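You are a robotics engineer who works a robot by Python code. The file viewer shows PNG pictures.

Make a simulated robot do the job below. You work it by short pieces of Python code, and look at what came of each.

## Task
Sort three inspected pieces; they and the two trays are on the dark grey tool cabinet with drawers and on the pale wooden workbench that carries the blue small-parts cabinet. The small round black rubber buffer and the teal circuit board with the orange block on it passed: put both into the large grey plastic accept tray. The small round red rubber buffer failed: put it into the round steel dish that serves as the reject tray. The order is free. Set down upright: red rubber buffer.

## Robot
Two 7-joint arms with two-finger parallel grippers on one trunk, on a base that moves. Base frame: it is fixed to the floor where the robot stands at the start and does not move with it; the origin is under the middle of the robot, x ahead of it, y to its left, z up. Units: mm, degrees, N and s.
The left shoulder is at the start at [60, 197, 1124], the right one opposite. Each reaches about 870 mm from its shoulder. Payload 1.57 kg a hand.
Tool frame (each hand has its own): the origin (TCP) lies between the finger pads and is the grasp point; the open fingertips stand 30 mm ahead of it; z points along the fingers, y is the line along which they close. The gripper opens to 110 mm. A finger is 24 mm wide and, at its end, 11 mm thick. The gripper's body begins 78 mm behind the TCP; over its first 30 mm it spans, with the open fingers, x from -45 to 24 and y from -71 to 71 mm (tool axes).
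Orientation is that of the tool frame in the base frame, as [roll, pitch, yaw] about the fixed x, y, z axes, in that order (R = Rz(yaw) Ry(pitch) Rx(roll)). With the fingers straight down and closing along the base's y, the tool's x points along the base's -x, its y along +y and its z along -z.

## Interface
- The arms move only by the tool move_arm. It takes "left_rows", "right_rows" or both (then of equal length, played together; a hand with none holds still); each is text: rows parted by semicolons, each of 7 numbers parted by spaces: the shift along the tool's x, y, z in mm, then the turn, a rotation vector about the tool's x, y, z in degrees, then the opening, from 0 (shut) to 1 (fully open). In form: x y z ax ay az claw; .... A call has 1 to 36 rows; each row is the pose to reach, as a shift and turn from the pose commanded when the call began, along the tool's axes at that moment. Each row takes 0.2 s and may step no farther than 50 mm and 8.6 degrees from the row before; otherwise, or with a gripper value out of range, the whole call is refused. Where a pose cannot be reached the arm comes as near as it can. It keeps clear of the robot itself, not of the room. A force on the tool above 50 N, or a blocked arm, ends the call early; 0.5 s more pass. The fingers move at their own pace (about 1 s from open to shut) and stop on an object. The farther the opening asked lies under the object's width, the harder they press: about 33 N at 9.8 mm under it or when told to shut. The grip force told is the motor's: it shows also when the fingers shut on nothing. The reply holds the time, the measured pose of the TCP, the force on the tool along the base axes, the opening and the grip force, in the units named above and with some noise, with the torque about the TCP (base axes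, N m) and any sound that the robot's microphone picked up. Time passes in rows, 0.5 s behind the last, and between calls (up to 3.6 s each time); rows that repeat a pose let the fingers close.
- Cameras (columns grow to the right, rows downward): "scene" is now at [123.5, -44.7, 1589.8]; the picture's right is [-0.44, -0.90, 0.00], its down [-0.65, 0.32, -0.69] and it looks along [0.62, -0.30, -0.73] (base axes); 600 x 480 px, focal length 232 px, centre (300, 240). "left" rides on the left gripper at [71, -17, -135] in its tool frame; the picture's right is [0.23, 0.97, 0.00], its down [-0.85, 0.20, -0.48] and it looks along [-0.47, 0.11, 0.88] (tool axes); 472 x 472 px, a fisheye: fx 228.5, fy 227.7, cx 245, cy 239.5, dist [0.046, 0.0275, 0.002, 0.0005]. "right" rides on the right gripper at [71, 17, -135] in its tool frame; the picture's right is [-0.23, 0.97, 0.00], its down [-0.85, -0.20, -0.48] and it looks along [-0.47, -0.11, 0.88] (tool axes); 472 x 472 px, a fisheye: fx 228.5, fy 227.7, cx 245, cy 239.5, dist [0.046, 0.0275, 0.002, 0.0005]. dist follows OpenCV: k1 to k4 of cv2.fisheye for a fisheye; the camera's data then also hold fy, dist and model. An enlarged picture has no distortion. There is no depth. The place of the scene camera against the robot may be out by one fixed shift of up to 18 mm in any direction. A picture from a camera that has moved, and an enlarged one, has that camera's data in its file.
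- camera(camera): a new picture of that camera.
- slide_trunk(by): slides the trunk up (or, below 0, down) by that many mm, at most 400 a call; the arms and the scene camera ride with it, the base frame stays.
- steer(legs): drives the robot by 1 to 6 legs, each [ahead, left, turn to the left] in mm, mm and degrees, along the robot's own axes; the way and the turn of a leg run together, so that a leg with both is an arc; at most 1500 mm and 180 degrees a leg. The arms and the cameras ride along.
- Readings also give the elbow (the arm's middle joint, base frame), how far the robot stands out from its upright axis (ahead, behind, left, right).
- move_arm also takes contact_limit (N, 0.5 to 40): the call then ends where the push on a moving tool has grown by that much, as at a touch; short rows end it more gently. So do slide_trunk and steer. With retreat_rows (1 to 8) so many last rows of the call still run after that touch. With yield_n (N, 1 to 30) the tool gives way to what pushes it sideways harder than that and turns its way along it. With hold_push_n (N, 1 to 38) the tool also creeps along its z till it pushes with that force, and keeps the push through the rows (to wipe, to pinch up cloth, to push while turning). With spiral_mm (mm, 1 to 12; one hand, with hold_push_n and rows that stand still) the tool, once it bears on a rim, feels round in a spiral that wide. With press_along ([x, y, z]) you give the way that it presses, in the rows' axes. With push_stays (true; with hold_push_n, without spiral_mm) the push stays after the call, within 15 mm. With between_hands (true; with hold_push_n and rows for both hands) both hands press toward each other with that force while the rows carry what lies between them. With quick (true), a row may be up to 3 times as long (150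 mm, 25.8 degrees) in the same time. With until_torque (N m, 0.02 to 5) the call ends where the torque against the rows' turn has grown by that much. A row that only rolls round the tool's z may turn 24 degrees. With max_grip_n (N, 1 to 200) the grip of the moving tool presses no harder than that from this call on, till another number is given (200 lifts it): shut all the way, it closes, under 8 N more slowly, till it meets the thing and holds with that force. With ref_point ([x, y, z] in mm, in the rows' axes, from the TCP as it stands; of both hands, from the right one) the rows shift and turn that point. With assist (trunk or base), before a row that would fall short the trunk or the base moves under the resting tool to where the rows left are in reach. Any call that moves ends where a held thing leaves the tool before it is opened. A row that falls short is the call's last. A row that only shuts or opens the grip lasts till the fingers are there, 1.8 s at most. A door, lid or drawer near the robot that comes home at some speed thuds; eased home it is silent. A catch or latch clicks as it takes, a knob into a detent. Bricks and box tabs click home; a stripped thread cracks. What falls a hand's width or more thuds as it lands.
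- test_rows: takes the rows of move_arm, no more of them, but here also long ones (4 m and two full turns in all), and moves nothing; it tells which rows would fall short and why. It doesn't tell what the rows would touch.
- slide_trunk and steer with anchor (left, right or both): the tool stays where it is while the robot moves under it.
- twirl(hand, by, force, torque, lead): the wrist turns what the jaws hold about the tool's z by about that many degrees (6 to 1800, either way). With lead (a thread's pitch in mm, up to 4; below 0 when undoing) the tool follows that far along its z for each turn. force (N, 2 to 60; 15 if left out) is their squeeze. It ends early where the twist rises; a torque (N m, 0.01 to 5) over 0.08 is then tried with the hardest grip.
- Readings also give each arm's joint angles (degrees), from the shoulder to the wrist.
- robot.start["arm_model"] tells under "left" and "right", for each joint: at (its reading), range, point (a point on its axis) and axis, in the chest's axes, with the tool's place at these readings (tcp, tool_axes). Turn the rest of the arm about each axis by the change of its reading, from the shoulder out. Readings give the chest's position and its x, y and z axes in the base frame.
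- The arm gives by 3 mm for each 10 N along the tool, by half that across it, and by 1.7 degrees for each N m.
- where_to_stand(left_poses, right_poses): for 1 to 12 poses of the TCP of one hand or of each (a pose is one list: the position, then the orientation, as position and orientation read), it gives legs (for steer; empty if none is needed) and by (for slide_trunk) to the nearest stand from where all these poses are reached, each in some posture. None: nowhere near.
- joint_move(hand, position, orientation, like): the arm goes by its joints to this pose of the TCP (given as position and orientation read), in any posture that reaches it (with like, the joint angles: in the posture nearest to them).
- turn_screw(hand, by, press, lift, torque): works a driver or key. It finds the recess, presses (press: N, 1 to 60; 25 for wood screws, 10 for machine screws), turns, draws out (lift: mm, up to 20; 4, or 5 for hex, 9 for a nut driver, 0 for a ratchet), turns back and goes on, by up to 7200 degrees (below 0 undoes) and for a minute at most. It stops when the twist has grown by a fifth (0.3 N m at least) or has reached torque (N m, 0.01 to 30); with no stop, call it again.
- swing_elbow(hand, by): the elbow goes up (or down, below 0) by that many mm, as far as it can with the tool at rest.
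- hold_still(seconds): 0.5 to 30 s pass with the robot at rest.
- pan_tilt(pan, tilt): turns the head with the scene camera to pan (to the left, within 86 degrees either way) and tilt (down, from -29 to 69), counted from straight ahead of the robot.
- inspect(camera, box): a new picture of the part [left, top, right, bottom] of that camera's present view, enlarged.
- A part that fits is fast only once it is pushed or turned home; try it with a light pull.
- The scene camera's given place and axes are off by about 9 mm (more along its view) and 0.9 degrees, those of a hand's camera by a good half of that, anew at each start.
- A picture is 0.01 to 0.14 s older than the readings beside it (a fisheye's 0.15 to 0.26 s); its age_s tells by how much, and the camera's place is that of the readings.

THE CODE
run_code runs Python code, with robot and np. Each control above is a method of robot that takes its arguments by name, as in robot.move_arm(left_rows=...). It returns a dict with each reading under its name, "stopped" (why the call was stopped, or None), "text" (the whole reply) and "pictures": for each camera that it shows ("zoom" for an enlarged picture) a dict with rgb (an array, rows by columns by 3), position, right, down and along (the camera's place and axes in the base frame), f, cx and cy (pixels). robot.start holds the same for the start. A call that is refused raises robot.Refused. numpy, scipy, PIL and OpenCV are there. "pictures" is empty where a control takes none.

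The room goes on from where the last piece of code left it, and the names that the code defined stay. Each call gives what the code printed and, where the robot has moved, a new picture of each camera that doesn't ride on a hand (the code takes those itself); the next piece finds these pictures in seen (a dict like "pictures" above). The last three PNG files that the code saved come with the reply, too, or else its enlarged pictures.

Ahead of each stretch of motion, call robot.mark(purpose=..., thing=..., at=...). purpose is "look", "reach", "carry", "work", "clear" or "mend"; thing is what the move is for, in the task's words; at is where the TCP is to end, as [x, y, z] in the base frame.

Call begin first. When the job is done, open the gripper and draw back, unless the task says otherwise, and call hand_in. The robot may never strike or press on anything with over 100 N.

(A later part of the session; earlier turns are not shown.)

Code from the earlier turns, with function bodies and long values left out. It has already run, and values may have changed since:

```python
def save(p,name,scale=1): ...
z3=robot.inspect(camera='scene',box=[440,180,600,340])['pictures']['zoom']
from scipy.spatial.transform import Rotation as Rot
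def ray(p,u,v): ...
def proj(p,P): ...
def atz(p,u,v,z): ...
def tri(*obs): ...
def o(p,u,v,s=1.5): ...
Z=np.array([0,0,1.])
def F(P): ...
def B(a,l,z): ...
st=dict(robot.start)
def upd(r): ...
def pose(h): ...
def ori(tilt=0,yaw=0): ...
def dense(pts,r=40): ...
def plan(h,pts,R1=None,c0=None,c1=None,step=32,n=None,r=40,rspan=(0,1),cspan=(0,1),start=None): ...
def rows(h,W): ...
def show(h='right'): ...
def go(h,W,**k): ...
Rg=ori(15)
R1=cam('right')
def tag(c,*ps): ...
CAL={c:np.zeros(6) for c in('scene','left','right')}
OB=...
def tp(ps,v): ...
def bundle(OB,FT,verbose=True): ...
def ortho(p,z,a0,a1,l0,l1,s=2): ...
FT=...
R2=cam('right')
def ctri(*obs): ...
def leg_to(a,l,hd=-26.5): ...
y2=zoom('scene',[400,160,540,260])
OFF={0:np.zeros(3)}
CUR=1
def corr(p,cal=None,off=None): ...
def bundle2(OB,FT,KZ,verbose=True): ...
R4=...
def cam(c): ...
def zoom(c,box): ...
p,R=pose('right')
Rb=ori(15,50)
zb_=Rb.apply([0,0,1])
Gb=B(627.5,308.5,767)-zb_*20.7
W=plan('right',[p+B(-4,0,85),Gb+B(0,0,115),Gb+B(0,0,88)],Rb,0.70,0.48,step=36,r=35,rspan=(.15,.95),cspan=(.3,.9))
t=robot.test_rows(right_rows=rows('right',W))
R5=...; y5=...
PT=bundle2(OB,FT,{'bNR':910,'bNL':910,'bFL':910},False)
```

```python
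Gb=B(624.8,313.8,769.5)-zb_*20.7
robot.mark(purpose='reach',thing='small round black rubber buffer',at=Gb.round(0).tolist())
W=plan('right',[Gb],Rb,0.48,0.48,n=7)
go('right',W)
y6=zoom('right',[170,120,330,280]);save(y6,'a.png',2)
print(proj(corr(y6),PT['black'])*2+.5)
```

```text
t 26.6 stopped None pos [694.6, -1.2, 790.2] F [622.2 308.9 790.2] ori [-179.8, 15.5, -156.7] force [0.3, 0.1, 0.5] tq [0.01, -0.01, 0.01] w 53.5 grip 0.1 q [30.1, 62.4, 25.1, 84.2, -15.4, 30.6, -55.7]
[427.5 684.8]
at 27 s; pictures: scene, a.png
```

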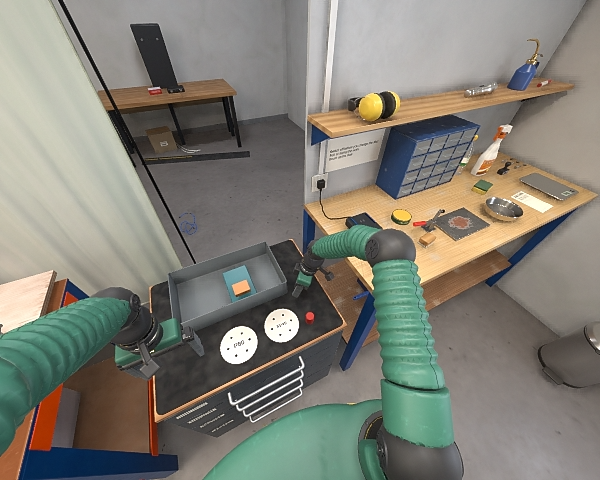

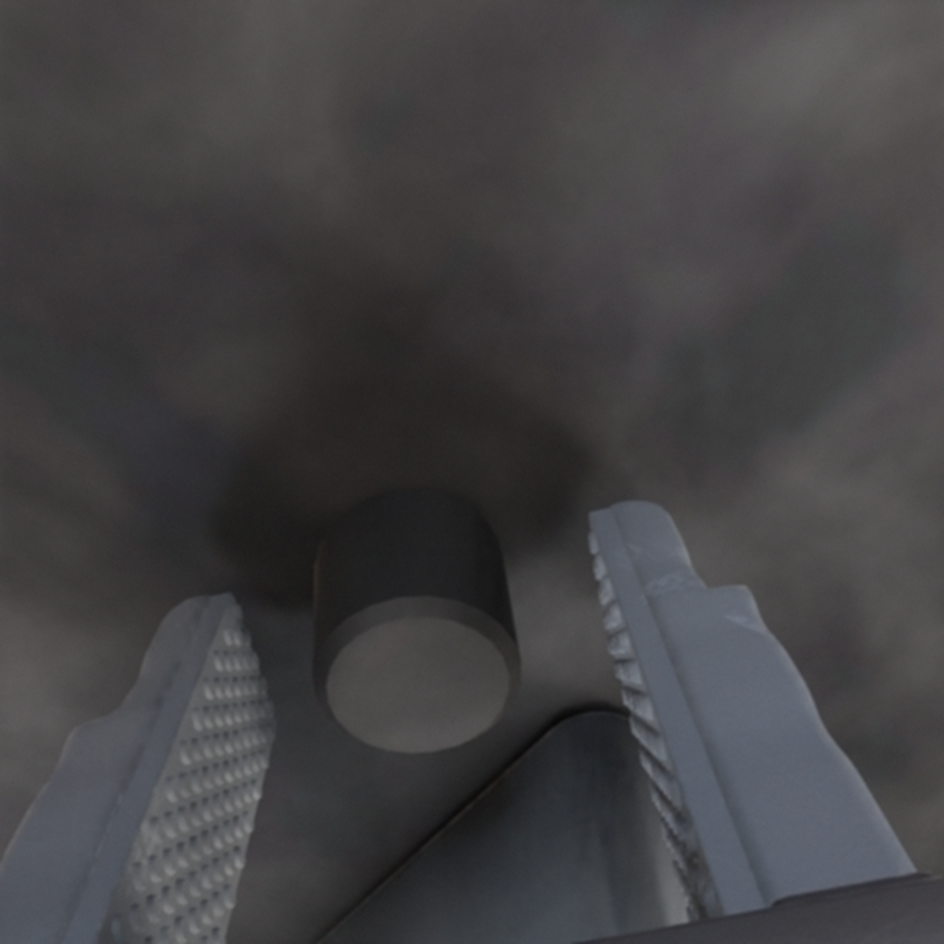

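```python
p,R=pose('right');q=p+R.apply([0,-1.3,0])
go('right',[(q,R,0.42),(q,R,0.0)],max_grip_n=20)
pb=pose('right')[0]
save(zoom('right',[170,120,330,280]),'c.png',1.5)
if 22<st['right_width']<32:
    Rp=ori(15.3,15);Tb=B(700,417,pb[2]+3)
    W=plan('right',[pb+B(0,0,112),Tb+B(0,0,109),Tb+B(0,0,10)],Rp,0,0,step=36,r=38,rspan=(.25,.75))
    t=robot.test_rows(right_rows=rows('right',W));print(len(W),t['text'])
    if 'every row' in t['text']:
        robot.mark(purpose='carry',thing='small round black rubber buffer',at=Tb.round(0).tolist())
        go('right',W)
        if not st['stopped']:
            go('right',plan('right',[Tb+B(0,0,-7)],Rp,0,0,n=7),contact_limit=2.5)
        save(cam('right'),'a.png',2);save(zoom('right',[170,120,330,280]),'b.png',1.5)
```

```text
t 28.1 stopped None pos [695.1, -1.7, 788.5] F [622.8 308.6 788.5] ori [-179.9, 15.3, -156.6] force [0.3, 0.9, -0.3] tq [-0.04, 0.0, -0.05] w 28.6 grip 18.3 q [29.9, 62.5, 24.9, 83.7, -15.5, 31.0, -55.6]
16 every row is in reach
t 32.2 stopped None pos [812.1, 58.6, 800.4] F [700.6 414.8 800.4] ori [-179.7, 15.2, 168.6] force [-0.1, -0.2, 0.0] tq [0.0, 0.02, -0.02] w 28.2 grip 18.4 q [2.8, 64.9, 9.4, 69.2, -9.6, 31.5, -7.2]
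t 33.8 stopped stopped in row 5 (right hand): the force on the tool changed by as much as was asked; the commanded pose now lies on the row's line, as far along as the tool got pos [812.4, 59.4, 793.6] F [700.5 415.7 793.6] ori [-179.9, 15.4, 168.5] force [-1.0, -0.5, 0.1] tq [0.01, -0.02, -0.01] w 28.2 grip 18.3 q [2.8, 65.8, 9.4, 68.9, -9.5, 30.8, -7.2]
at 34 s; pictures: scene, c.png, a.png, b.png
```

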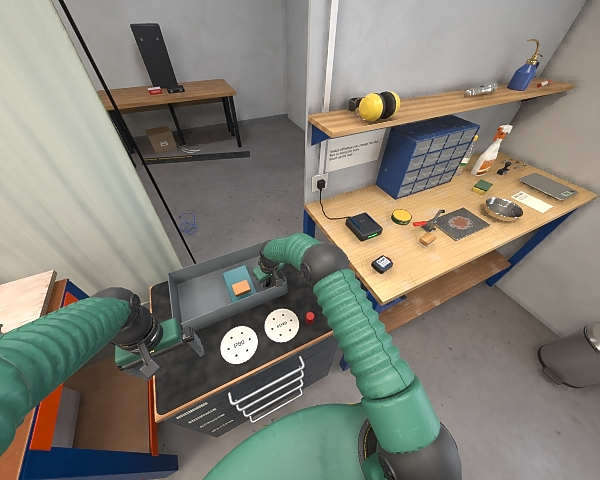

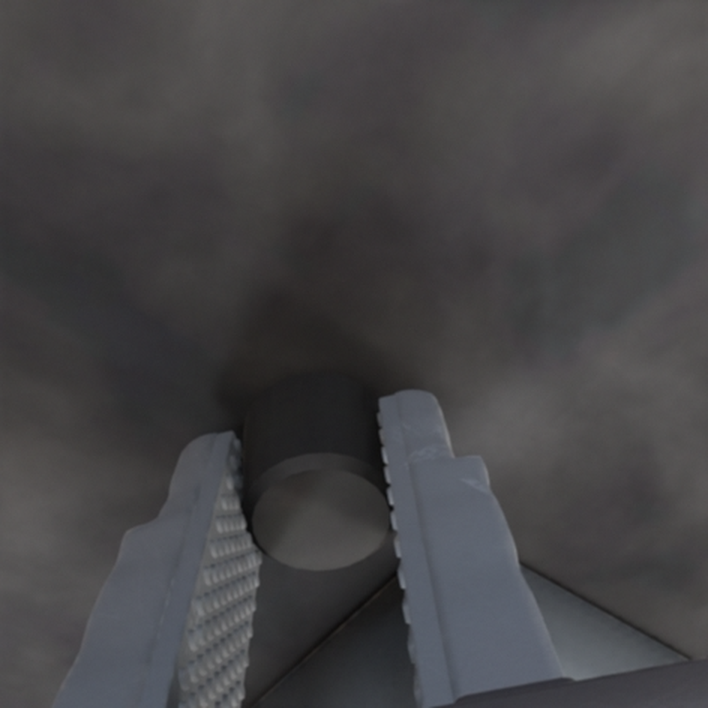

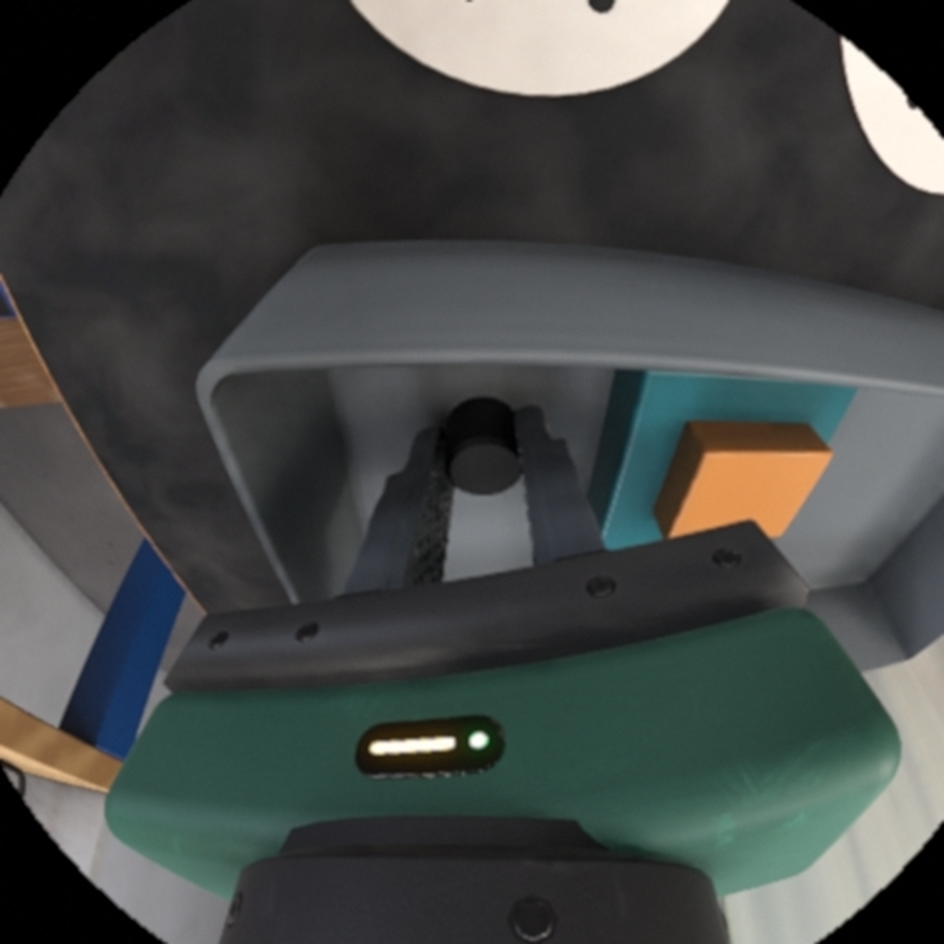

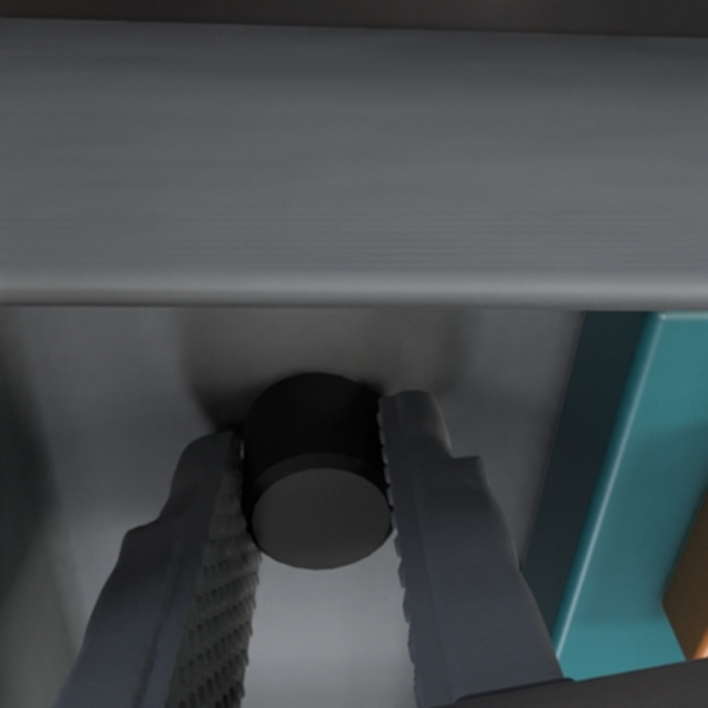

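```python
p,R=pose('right')
Rr=ori(0,0);Gr=B(489.4,329.5,792)
robot.mark(purpose='clear',thing='small round black rubber buffer',at=(p+B(0,0,100)).round(0).tolist())
go('right',[(p,R,0.41)])
W=plan('right',[p+B(0,0,108),Gr+B(5,2,104),Gr+B(0,0,52)],Rr,0.41,0.52,step=36,r=42,rspan=(.25,.9),cspan=(.3,.8))
t=robot.test_rows(right_rows=rows('right',W));print(len(W),t['text'])
if 'every row' in t['text'] and st['right_width']>38:
    robot.mark(purpose='reach',thing='small round red rubber buffer',at=Gr.round(0).tolist())
    go('right',W)
    R7=cam('right');save(R7,'a.png',2);y7=zoom('right',[170,120,330,280]);save(y7,'b.png',2)
    print(proj(corr(y7),PT['red'])*2+.5)
    save(zoom('scene',[160,230,330,370]),'c.png',2)
```

```text
t 34.4 stopped None pos [812.1, 59.3, 793.1] F [700.3 415.4 793.1] ori [-179.9, 15.3, 168.5] force [0.0, -1.2, -0.7] tq [0.0, -0.03, -0.04] w 45.1 grip 0.1 q [2.8, 65.9, 9.4, 68.9, -9.5, 30.8, -7.3]
14 every row is in reach
t 37.5 stopped None pos [586.6, 76.7, 843.5] F [490.7 330.4 843.5] ori [179.8, -0.2, 153.4] force [-1.1, -0.6, -0.2] tq [-0.02, -0.02, -0.02] w 57.2 grip 0.0 q [10.2, 38.7, 4.7, 113.3, -5.7, 28.3, -1.5]
[411.9 572.3]
at 38 s; pictures: scene, a.png, b.png, c.png
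```

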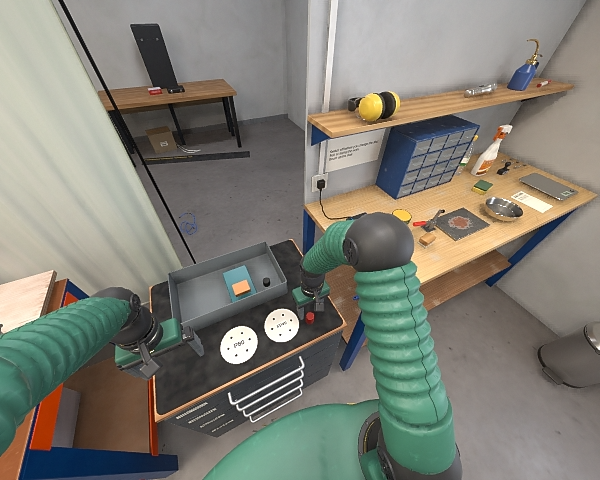

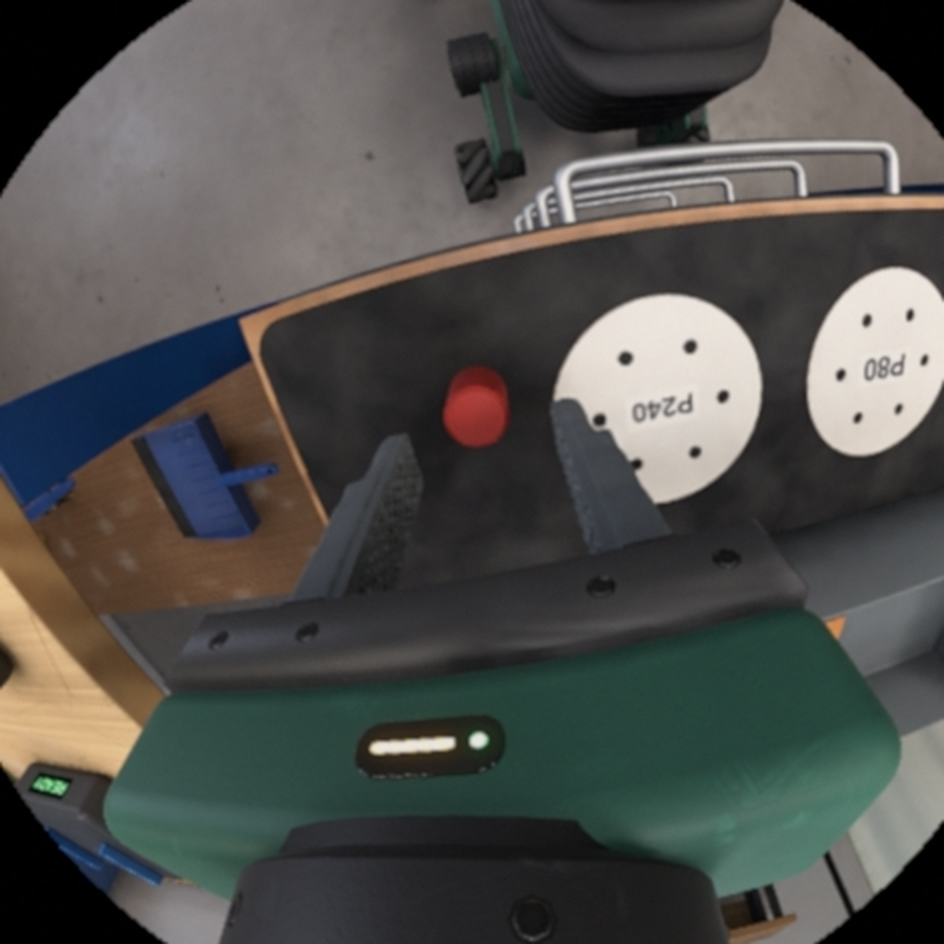

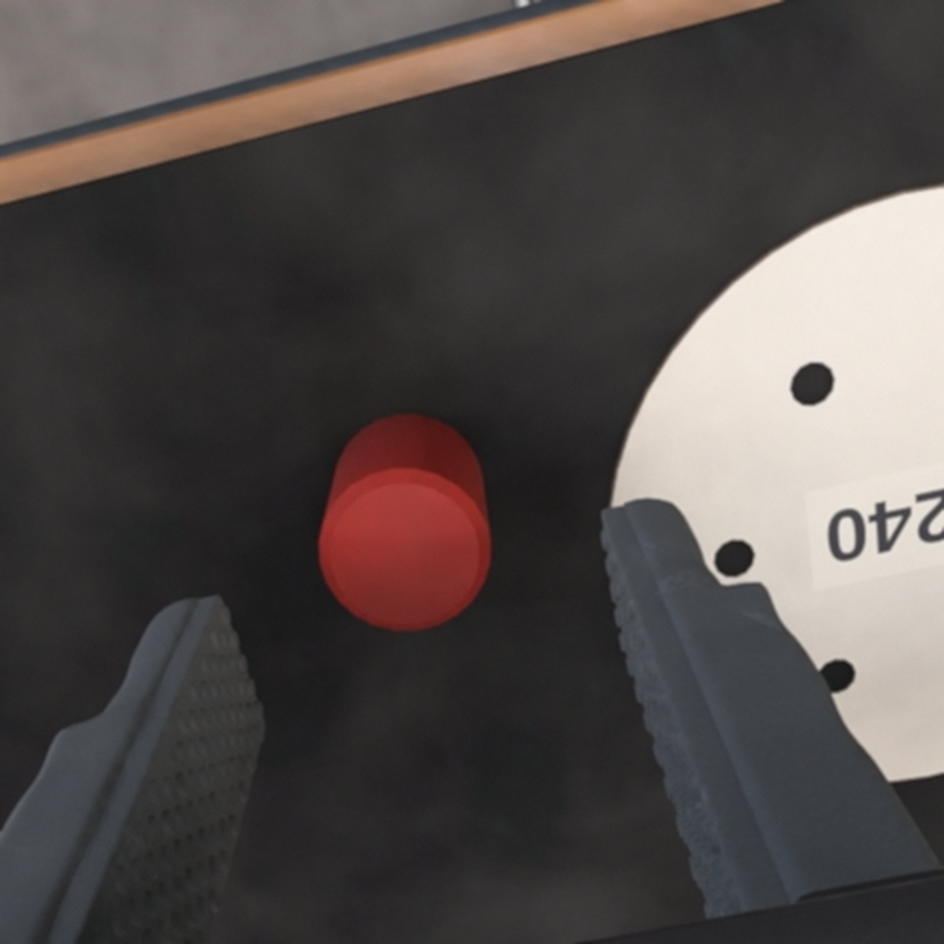

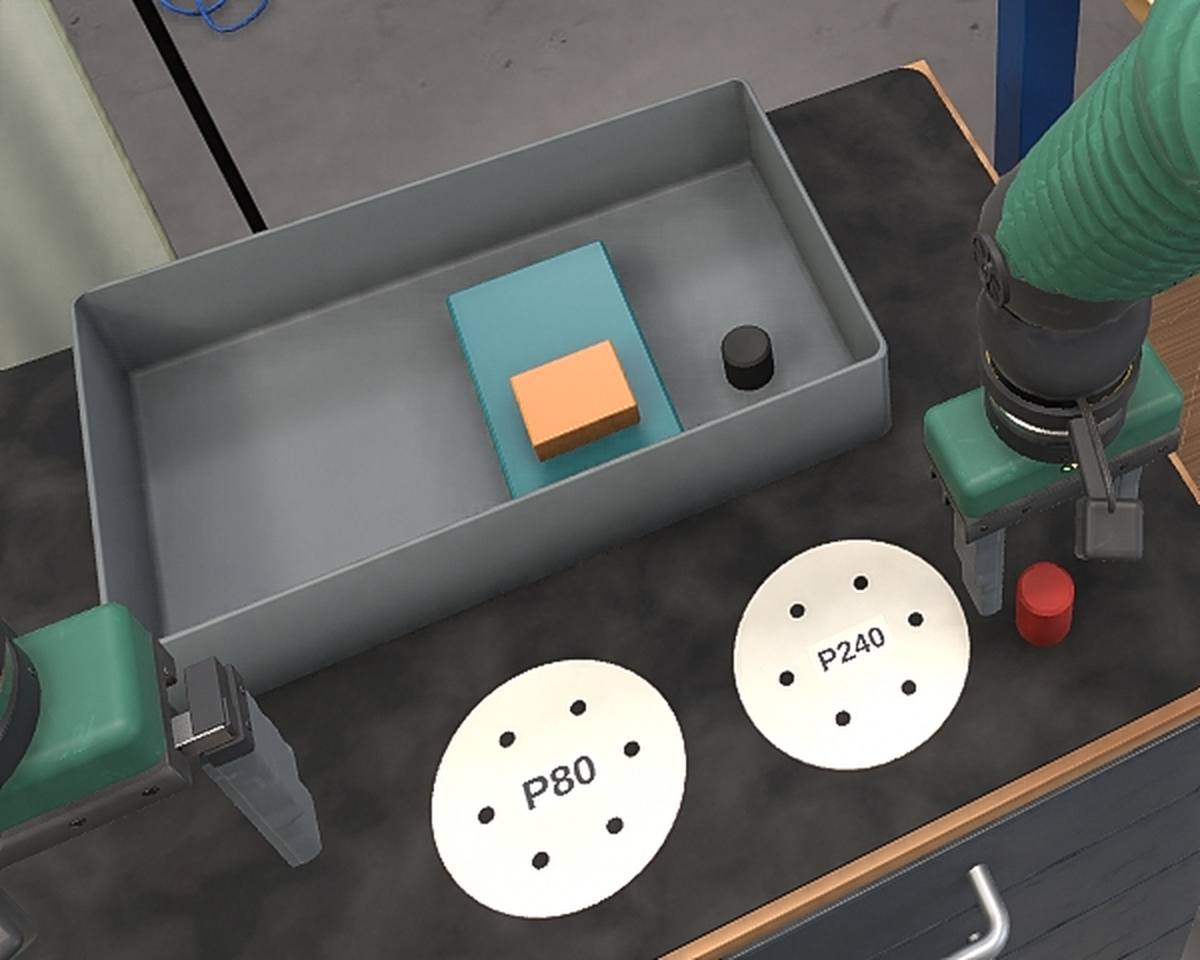

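```python
OB['red'].append(o(y7,405,556,2));print(ctri(*OB['red']))
c=F(atz(corr(y7),*o(y7,405,556,2)[1:],792));print(c)
assert np.hypot(c[0]-489,c[1]-329)<8
Gr=B(c[0]+.5,c[1]-.3,791)
robot.mark(purpose='reach',thing='small round red rubber buffer',at=Gr.round(0).tolist())
W=plan('right',[Gr],Rr,0.52,0.46,n=5)+[(Gr,Rr,0.46),(Gr,Rr,0.0)]
go('right',W,max_grip_n=20)
pr,Rpick=pose('right')
save(zoom('right',[170,140,330,300]),'a.png',1.5)
if 24<st['right_width']<34 and not st['stopped']:
    robot.mark(purpose='carry',thing='small round red rubber buffer',at=B(510,-730,920).round(0).tolist())
    go('right',plan('right',[pr+B(0,0,210)],Rpick,0,0,step=40))
    save(zoom('right',[170,140,330,300]),'b.png',1.5)
def circ(P):
    P=np.array(P)[:,:2];s=np.linalg.lstsq(np.c_[2*P,np.ones(len(P))],(P**2).sum(1),rcond=None)[0];r=np.sqrt(s[2]+s[0]**2+s[1]**2)
    return s[:2],round(r,1),round(float(np.std(np.linalg.norm(P-s[:2],axis=1))),1)
rim2=[(732,415),(760,381),(810,372),(880,381),(950,405),(1020,450),(1056,502),(1030,536),(960,546),(880,531),(800,495),(750,452)]
rim0=[(291,318),(303,305),(325,301),(360,307),(390,322),(420,342),(444,367)]
for z in (915,925,935):
    print(z,circ([F(atz(corr(y2),*o(y2,u,v,2)[1:],z)) for u,v in rim2]),circ([F(atz(corr(z3),u,v,z)) for u,v in rim0]))
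S3=cam('scene');print('bin',F(atz(corr(S3),540,375,0)),F(atz(corr(S3),560,387,0)),'wall',F(atz(corr(S3),530,320,0)))
```

```text
(array([488.9, 329.2, 790.8]), [0.2, 1.0, 1.6, 1.9])
[486.4 329.3 792. ]
t 40.0 stopped None pos [581.6, 76.2, 790.8] F [486.5 327.7 790.8] ori [179.9, 0.1, 153.5] force [-0.1, -0.4, 0.3] tq [-0.02, 0.01, -0.02] w 28.4 grip 18.7 q [9.5, 46.6, 3.2, 112.3, -6.5, 21.1, -1.1]
t 42.1 stopped None pos [583.2, 79.7, 1000.3] F [ 486.4  331.5 1000.3] ori [179.9, 0.1, 153.6] force [-0.3, 1.2, -0.3] tq [-0.03, 0.01, -0.02] w 28.4 grip 18.3 q [11.9, 17.9, 6.4, 110.5, -2.5, 51.5, -4.1]
915 (array([ 518.1, -696.4]), np.float64(75.1), 0.7) (array([ 516.4, -696.4]), np.float64(75.3), 0.9)
925 (array([ 512.9, -678.2]), np.float64(74.0), 0.7) (array([ 510.8, -685.7]), np.float64(74.2), 0.9)
935 (array([ 507.6, -660. ]), np.float64(72.9), 0.7) (array([ 505.2, -675.1]), np.float64(73.1), 0.8)
bin [-137.4 -957.4    0. ] [-226.2 -996.1    0. ] wall [   98.8 -1268.9     0. ]
at 42 s; pictures: scene, a.png, b.png
```

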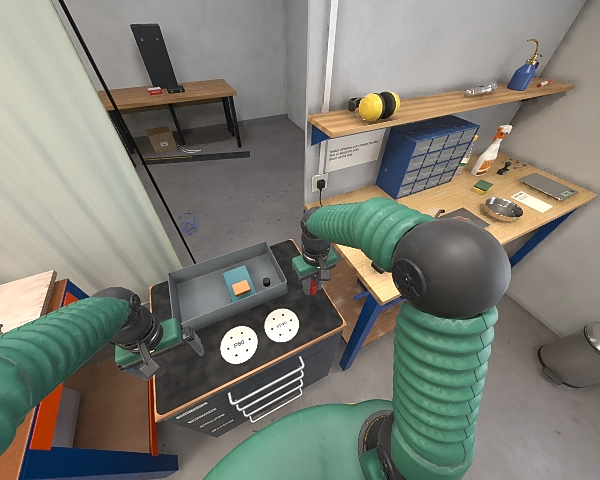

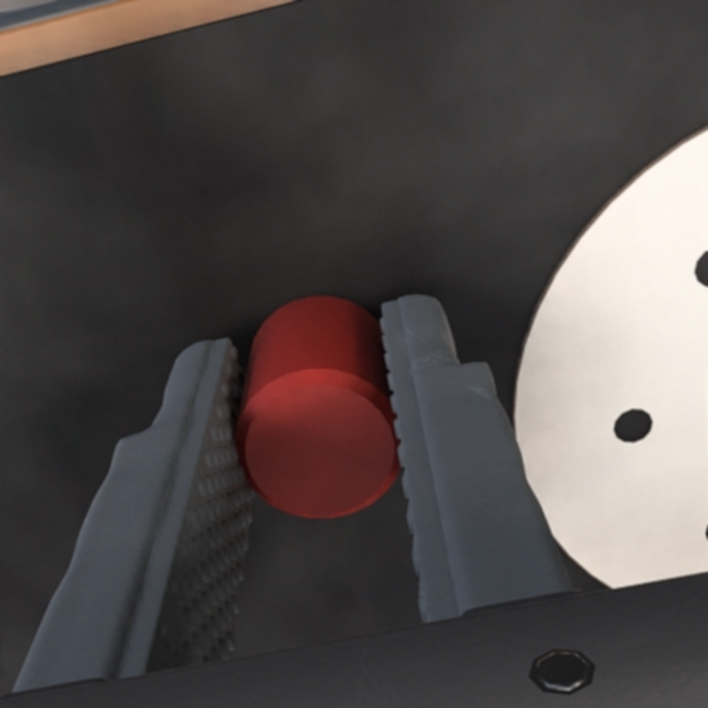

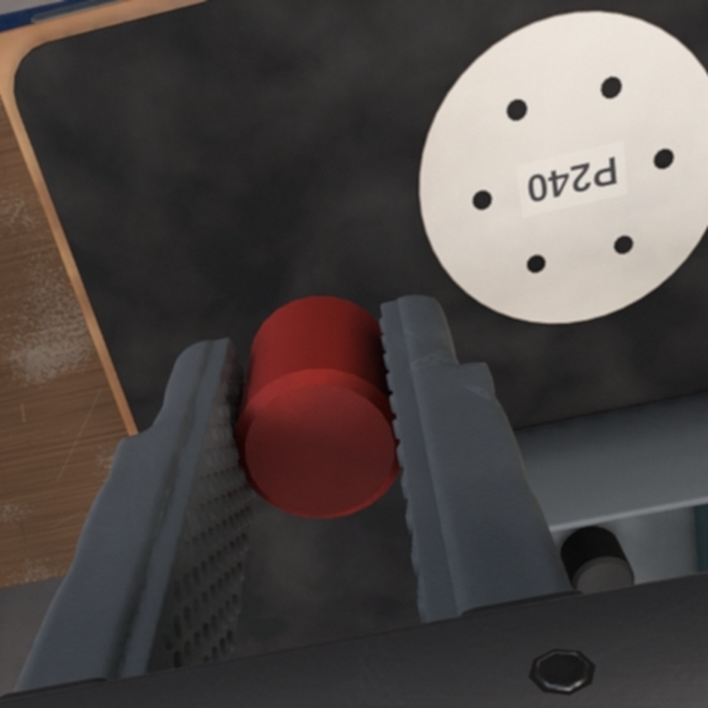

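```python
Td=B(517,-696,919)
robot.mark(purpose='carry',thing='small round red rubber buffer',at=Td.round(0).tolist())
leg,mx=leg_to(28,-440);print(leg,mx.T,st['stands out'])
r=upd(robot.steer(legs=[leg]));print(r['text']);print(F([*st['robot x, y, heading'][:2],0]));show()
R8=cam('right');save(R8,'a.png',2)
S4=cam('scene');u,v=proj(corr(S4),Td);print(u,v)
y8=zoom('scene',[u-60,v-55,u+60,v+41]);save(y8,'b.png',1.5)
y9=zoom('right',[140,100,340,300]);save(y9,'c.png',2)
```

```text
[-1.6395042805419797, -1009.4494511937986, 0.10000000000000142] [[ 320.  319.  319.  319.  319.  319.  318.  318.  318.  318.]
 [ 193.   92.   -9. -110. -211. -311. -412. -513. -614. -715.]] [499.0, 303.0, 304.0, 297.0]
clock: 47.5
left_position: [278.0, -475.1, 991.5]
left_orientation: [-179.9, 0.0, 154.3]
left_wrist_force: [0.3, 0.0, -0.6]
left_wrist_torque: [0.0, 0.02, 0.02]
left_width: 110.2
left_finger_force: 0.0
left_joint angles: [-9.7, 14.0, -3.7, 118.1, 1.2, 48.0, 5.4]
left_elbow: [57.6, -342.2, 1417.2]
right_position: [134.6, -846.4, 1000.2]
right_orientation: [-179.8, 0.1, 154.2]
right_wrist_force: [-0.5, 0.4, 0.7]
right_wrist_torque: [0.0, -0.02, -0.01]
right_width: 28.4
right_finger_force: 18.3
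right_joint angles: [11.8, 17.9, 6.5, 110.4, -2.6, 51.6, -4.0]
right_elbow: [-95.2, -711.6, 1408.2]
trunk travel left (down, up): [-619.0, 371.0]
robot x, y, heading: [-171.4, -432.2, -25.3]
stands out: [499.0, 303.0, 307.0, 296.0]
chest position: [-168.4, -433.3, 1123.9]
chest axes: [[0.901, -0.4339, -0.002], [0.4339, 0.901, -0.0001], [0.0019, -0.0007, 1.0]]
head pan, tilt: [-26.2, 46.4]
[  39.5 -463.3    0. ]
t 47.5 stopped None pos [134.6, -846.4, 1000.2] F [ 498.1 -697.4 1000.2] ori [-179.8, 0.1, 154.2] force [-0.5, 0.4, 0.7] tq [0.0, -0.02, -0.01] w 28.4 grip 18.3 q [11.8, 17.9, 6.5, 110.4, -2.6, 51.6, -4.0]
307.9708143554443 293.9466743266819
at 48 s; pictures: scene, a.png, b.png, c.png
```

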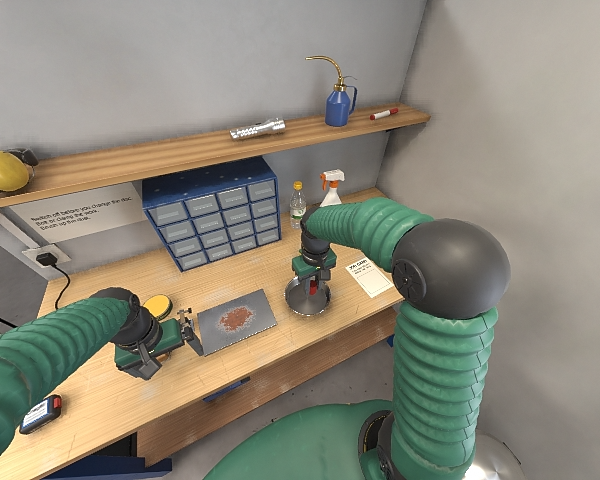

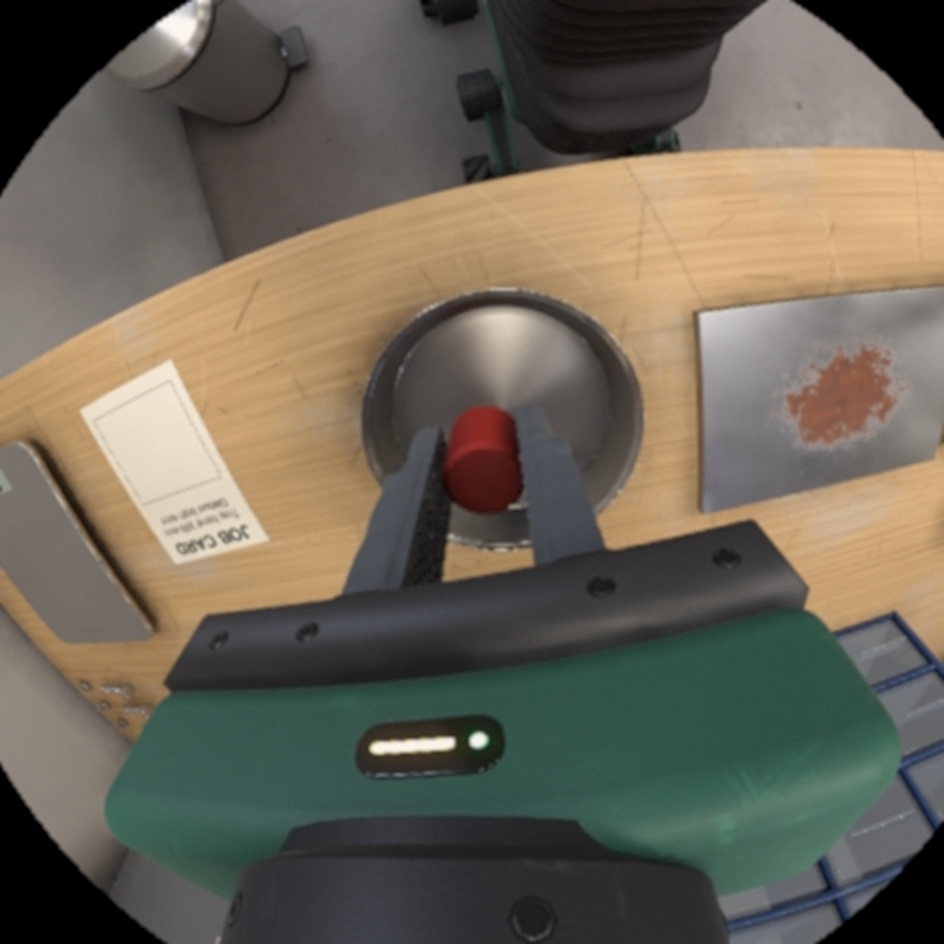

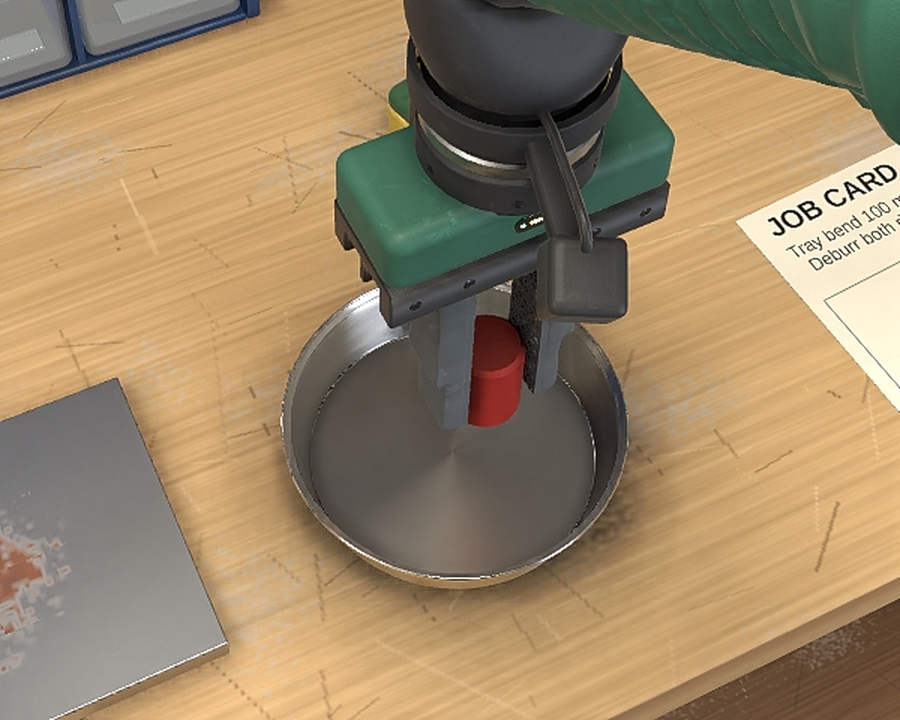

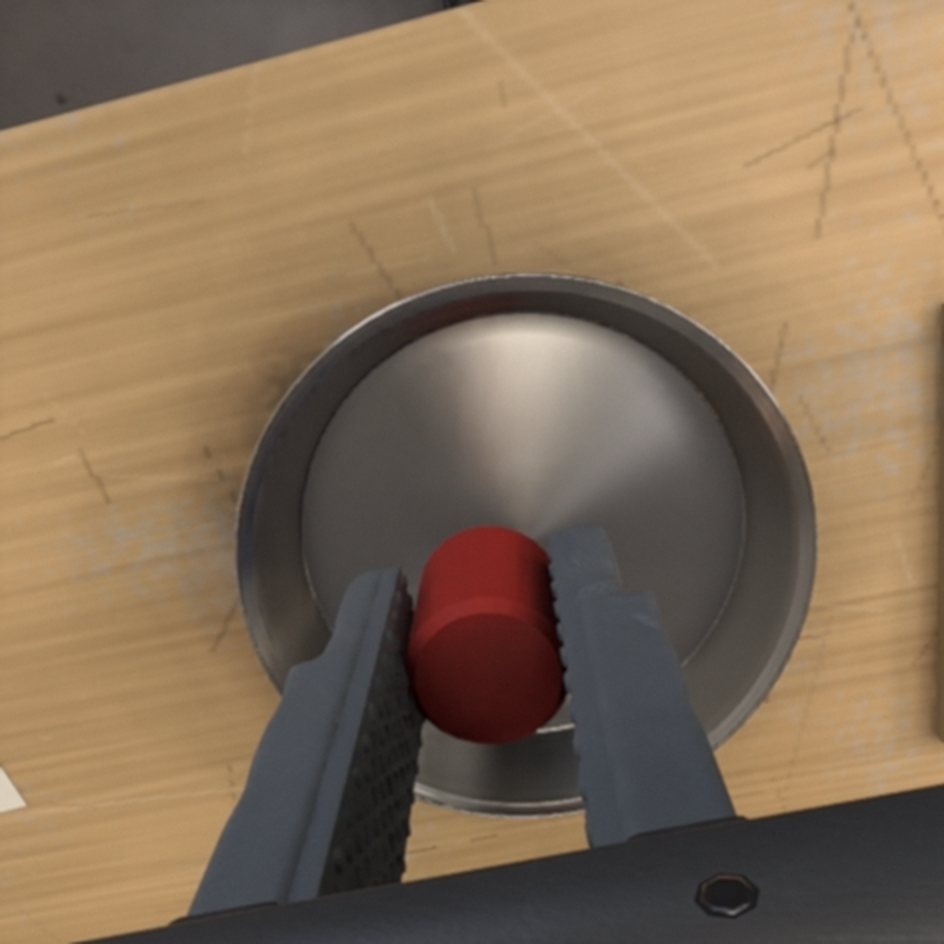

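```python
print('centre',ctri(o(y8,454,452),o(y9,527,530,2)),'plate',ctri(o(y8,228,645),o(R8,698,313,2)),'card',ctri(o(y8,736,220),o(R8,269,540,2)))
c=F(atz(corr(y9),*o(y9,527,530,2)[1:],882));print(c)
assert np.hypot(c[0]-517,c[1]+696)<20
Td=B(c[0],c[1],919)
Rd=Rot.from_euler('z',0.7,degrees=True)*Rpick
robot.mark(purpose='carry',thing='small round red rubber buffer',at=Td.round(0).tolist())
go('right',plan('right',[Td+B(0,0,45),Td+B(0,0,15)],Rd,0,0,n=6))
if not st['stopped']:
    go('right',plan('right',[Td+B(0,0,-10)],Rd,0,0,n=10),contact_limit=2.5)
save(zoom('right',[140,100,340,300]),'a.png',2);save(zoom('scene',[u-60,v-55,u+60,v+41]),'b.png',1.5)
```

```text
centre (array([ 504.7, -688.5,  916.4]), [0.4, 0.4]) plate (array([ 477.8, -571.5,  893.3]), [0.5, 0.5]) card (array([ 577.8, -885.1,  881. ]), [0.4, 0.4])
[ 516.9 -690.3  882. ]
t 49.0 stopped None pos [153.8, -848.9, 934.4] F [ 516.4 -691.1  934.4] ori [-179.9, 0.2, 154.2] force [0.7, -0.9, 2.2] tq [-0.02, -0.02, 0.01] w 28.4 grip 18.2 q [10.0, 27.8, 5.8, 109.6, -4.0, 42.5, -1.8]
t 50.1 stopped stopped in row 3 (right hand): the force on the tool changed by as much as was asked; the commanded pose now lies on the row's line, as far along as the tool got pos [154.0, -848.7, 934.6] F [ 516.5 -690.8  934.6] ori [-179.9, 0.1, 154.2] force [-0.4, -0.2, 0.1] tq [-0.01, -0.02, -0.02] w 28.4 grip 18.4 q [10.0, 27.8, 5.8, 109.4, -4.0, 42.7, -1.9]
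at 50 s; pictures: scene, a.png, b.png
```

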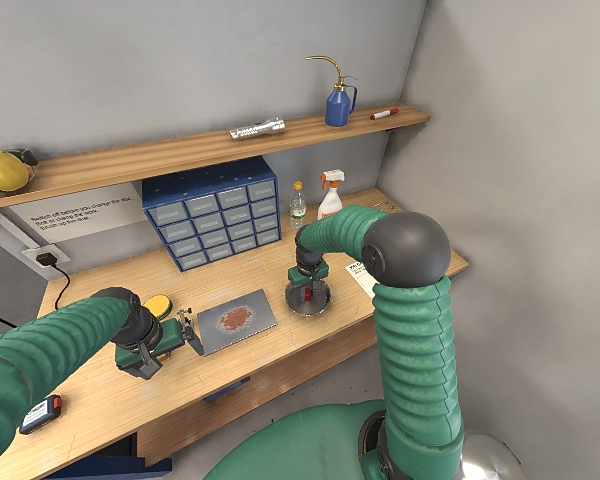

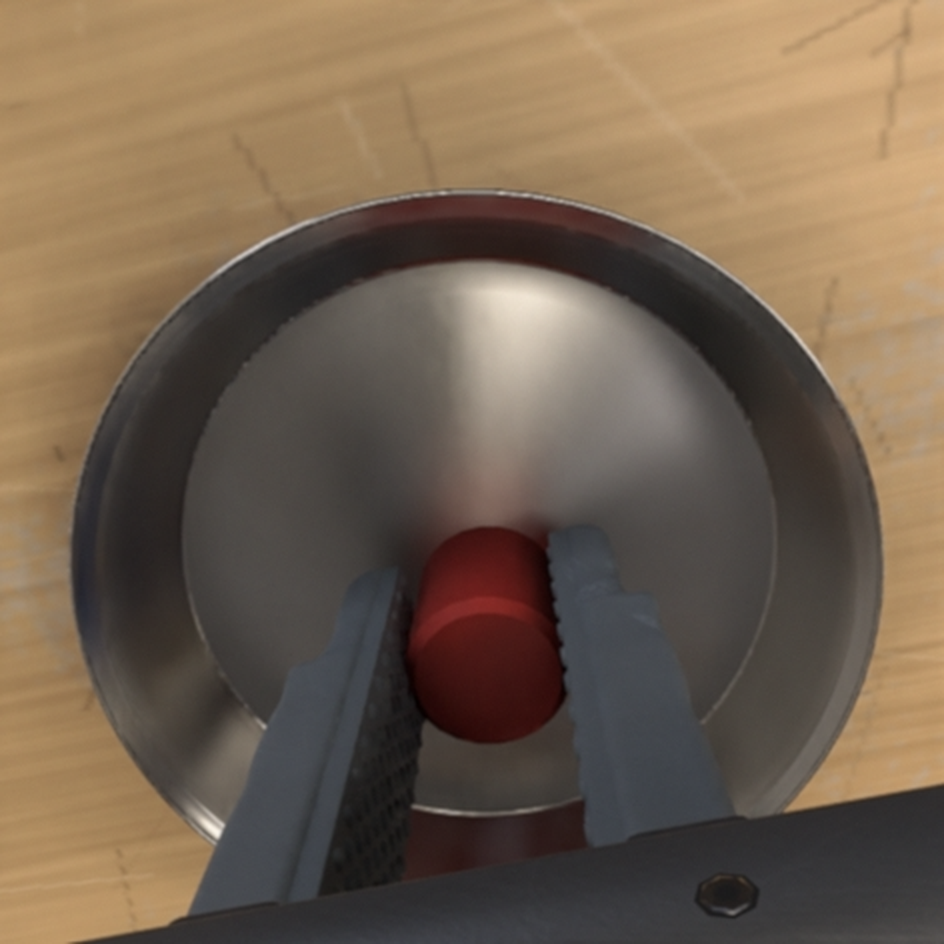

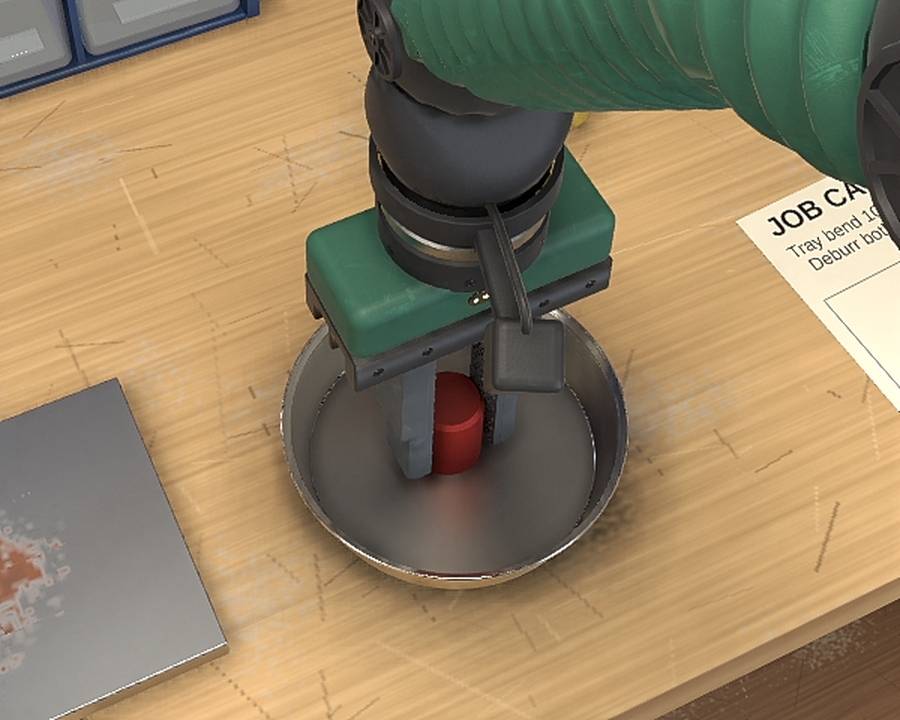

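```python
y10=zoom('right',[140,100,340,300])
f9=[(302,520),(320,435),(390,352),(520,311),(620,333),(700,395),(746,520),(730,600),(686,662),(560,729),(315,598)]
f10=[(182,530),(215,410),(300,310),(480,259),(625,295),(730,395),(777,540),(760,640),(705,720),(500,814),(265,725),(198,630)]
f8=[(310,455),(322,400),(360,358),(560,380),(585,415),(596,455),(580,515),(325,510)]
for z in (880,885,890,895,900,905):
    print(z,[circ([F(atz(corr(p),*o(p,a,b,s)[1:],z)) for a,b in f]) for p,f,s in((y9,f9,2),(y10,f10,2),(y8,f8,1.5))])
print('scratch',ctri(o(y9,351,222,2),o(y10,234,134,2)),ctri(o(y9,747,165,2),o(y10,784,52,2)),ctri(o(y9,786,323,2),o(y10,835,279,2)))
print(st['text'])
```

```text
880 [(array([ 522.6, -692.8]), np.float64(67.2), 0.4), (array([ 520.3, -693.5]), np.float64(68.0), 0.4), (array([ 524.1, -697.9]), np.float64(64.3), 0.6)]
885 [(array([ 520.7, -692.5]), np.float64(65.9), 0.4), (array([ 518.2, -692.9]), np.float64(66.3), 0.4), (array([ 521.7, -696.5]), np.float64(63.9), 0.6)]
890 [(array([ 518.8, -692.2]), np.float64(64.7), 0.4), (array([ 516.1, -692.4]), np.float64(64.5), 0.4), (array([ 519.2, -695.2]), np.float64(63.4), 0.6)]
895 [(array([ 516.8, -691.9]), np.float64(63.4), 0.3), (array([ 514.1, -691.8]), np.float64(62.8), 0.4), (array([ 516.7, -693.8]), np.float64(62.9), 0.6)]
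900 [(array([ 514.9, -691.7]), np.float64(62.1), 0.3), (array([ 512. , -691.2]), np.float64(61.0), 0.4), (array([ 514.3, -692.4]), np.float64(62.5), 0.6)]
905 [(array([ 513. , -691.4]), np.float64(60.8), 0.3), (array([ 510. , -690.7]), np.float64(59.3), 0.4), (array([ 511.8, -691. ]), np.float64(62.0), 0.6)]
scratch (array([ 425.4, -714.6,  893.4]), [0.9, 0.9]) (array([ 434.5, -621.8,  898.5]), [0.7, 0.7]) (array([ 471.6, -614.6,  895.6]), [1.0, 1.0])
clock: 50.1
left_position: [277.6, -476.1, 990.8]
left_orientation: [-179.9, 0.0, 154.3]
left_wrist_force: [-0.8, -1.0, 0.1]
left_wrist_torque: [-0.03, 0.01, 0.01]
left_width: 110.2
left_finger_force: 0.1
left_joint angles: [-9.8, 14.0, -3.6, 118.0, 1.2, 48.0, 5.5]
left_elbow: [57.6, -342.2, 1417.2]
right_position: [154.0, -848.7, 934.6]
right_orientation: [-179.9, 0.1, 154.2]
right_wrist_force: [-0.4, -0.2, 0.1]
right_wrist_torque: [-0.01, -0.02, -0.02]
right_width: 28.4
right_finger_force: 18.4
right_joint angles: [10.0, 27.8, 5.8, 109.4, -4.0, 42.7, -1.9]
right_elbow: [-58.7, -734.4, 1382.9]
right joints allow a turn about the tool's z of: [200.0, -220.0]
trunk travel left (down, up): [-619.0, 371.0]
robot x, y, heading: [-171.4, -432.2, -25.3]
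stands out: [518.0, 303.0, 307.0, 291.0]
chest position: [-168.6, -433.8, 1123.8]
chest axes: [[0.901, -0.4338, -0.0021], [0.4338, 0.901, 0.0004], [0.0018, -0.0013, 1.0]]
head pan, tilt: [-26.2, 46.4]
stopped in row 3 (right hand): the force on the tool changed by as much as was asked; the commanded pose now lies on the row's line, as far along as the tool got
at 50 s; pictures: 098_zoom.png
```

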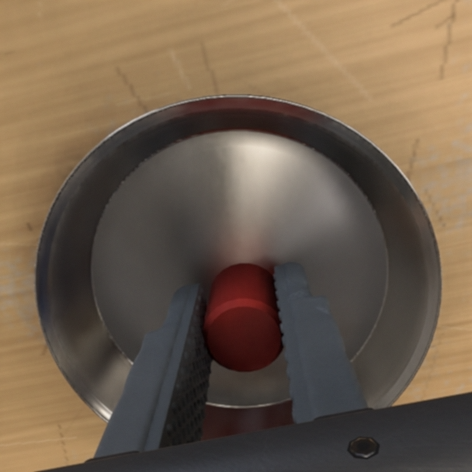

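```python
p,R=pose('right')
robot.mark(purpose='carry',thing='small round red rubber buffer',at=p.round(0).tolist())
r=go('right',[(p-Z*1.5*i,R,0) for i in range(1,11)],contact_limit=5)
```

```text
t 51.2 stopped stopped in row 3 (right hand): the force on the tool changed by as much as was asked; the commanded pose now lies on the row's line, as far along as the tool got pos [153.0, -848.5, 935.1] F [ 515.5 -691.1  935.1] ori [-179.9, 0.2, 154.2] force [0.2, -0.3, 1.6] tq [-0.02, 0.05, 0.03] w 28.4 grip 18.4 q [9.8, 27.8, 5.8, 109.6, -4.0, 42.5, -1.6]
at 51 s; pictures: scene
```

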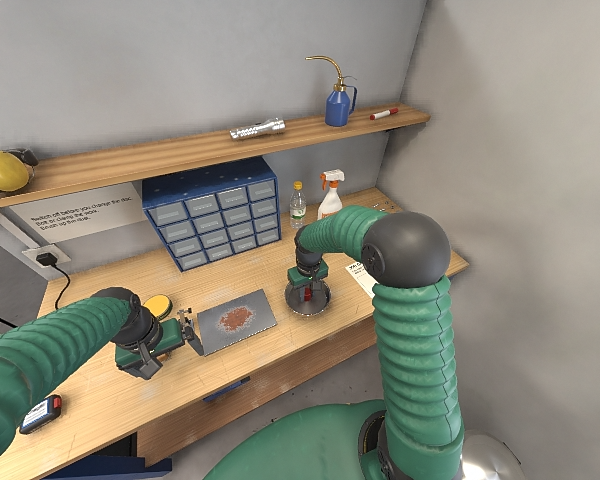

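```python
p,R=pose('right');E=p+B(-55,0,115)
robot.mark(purpose='clear',thing='small round red rubber buffer',at=E.round(0).tolist())
W=[(p,R,0.5)]+plan('right',[p+B(0,0,85),E],R,0.5,0.7,r=30,cspan=(.45,1))
go('right',W)
save(zoom('right',[140,120,340,320]),'a.png',2);save(zoom('scene',[u-50,v-45,u+50,v+35]),'b.png',1.5)
save(cam('left'),'c.png',2);print(st['text'])
```

```text
t 53.5 stopped None pos [105.7, -825.6, 1049.7] F [ 463.  -691.7 1049.7] ori [179.4, 0.1, 154.3] force [0.4, -0.4, -0.3] tq [-0.01, 0.0, 0.01] w 76.7 grip 0.0 q [12.3, 7.7, 6.5, 114.1, -0.3, 58.1, -5.6]
clock: 53.5
left_position: [277.8, -476.0, 990.6]
left_orientation: [-179.9, 0.0, 154.3]
left_wrist_force: [0.2, 0.8, 0.3]
left_wrist_torque: [0.02, -0.01, -0.05]
left_width: 110.2
left_finger_force: 0.0
left_joint angles: [-9.8, 14.0, -3.6, 118.0, 1.2, 48.1, 5.5]
left_elbow: [60.7, -342.5, 1418.5]
right_position: [105.7, -825.6, 1049.7]
right_orientation: [179.4, 0.1, 154.3]
right_wrist_force: [0.4, -0.4, -0.3]
right_wrist_torque: [-0.01, 0.0, 0.01]
right_width: 76.7
right_finger_force: 0.0
right_joint angles: [12.3, 7.7, 6.5, 114.1, -0.3, 58.1, -5.6]
right_elbow: [-140.9, -679.2, 1427.8]
right joints allow a turn about the tool's z of: [180.0, -170.0]
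trunk travel left (down, up): [-619.0, 371.0]
robot x, y, heading: [-171.4, -432.2, -25.3]
stands out: [469.0, 303.0, 307.0, 292.0]
chest position: [-168.7, -433.7, 1123.9]
chest axes: [[0.901, -0.4338, -0.002], [0.4338, 0.901, 0.0003], [0.0016, -0.0011, 1.0]]
head pan, tilt: [-26.2, 46.4]
at 54 s; pictures: scene, a.png, b.png, c.png
```

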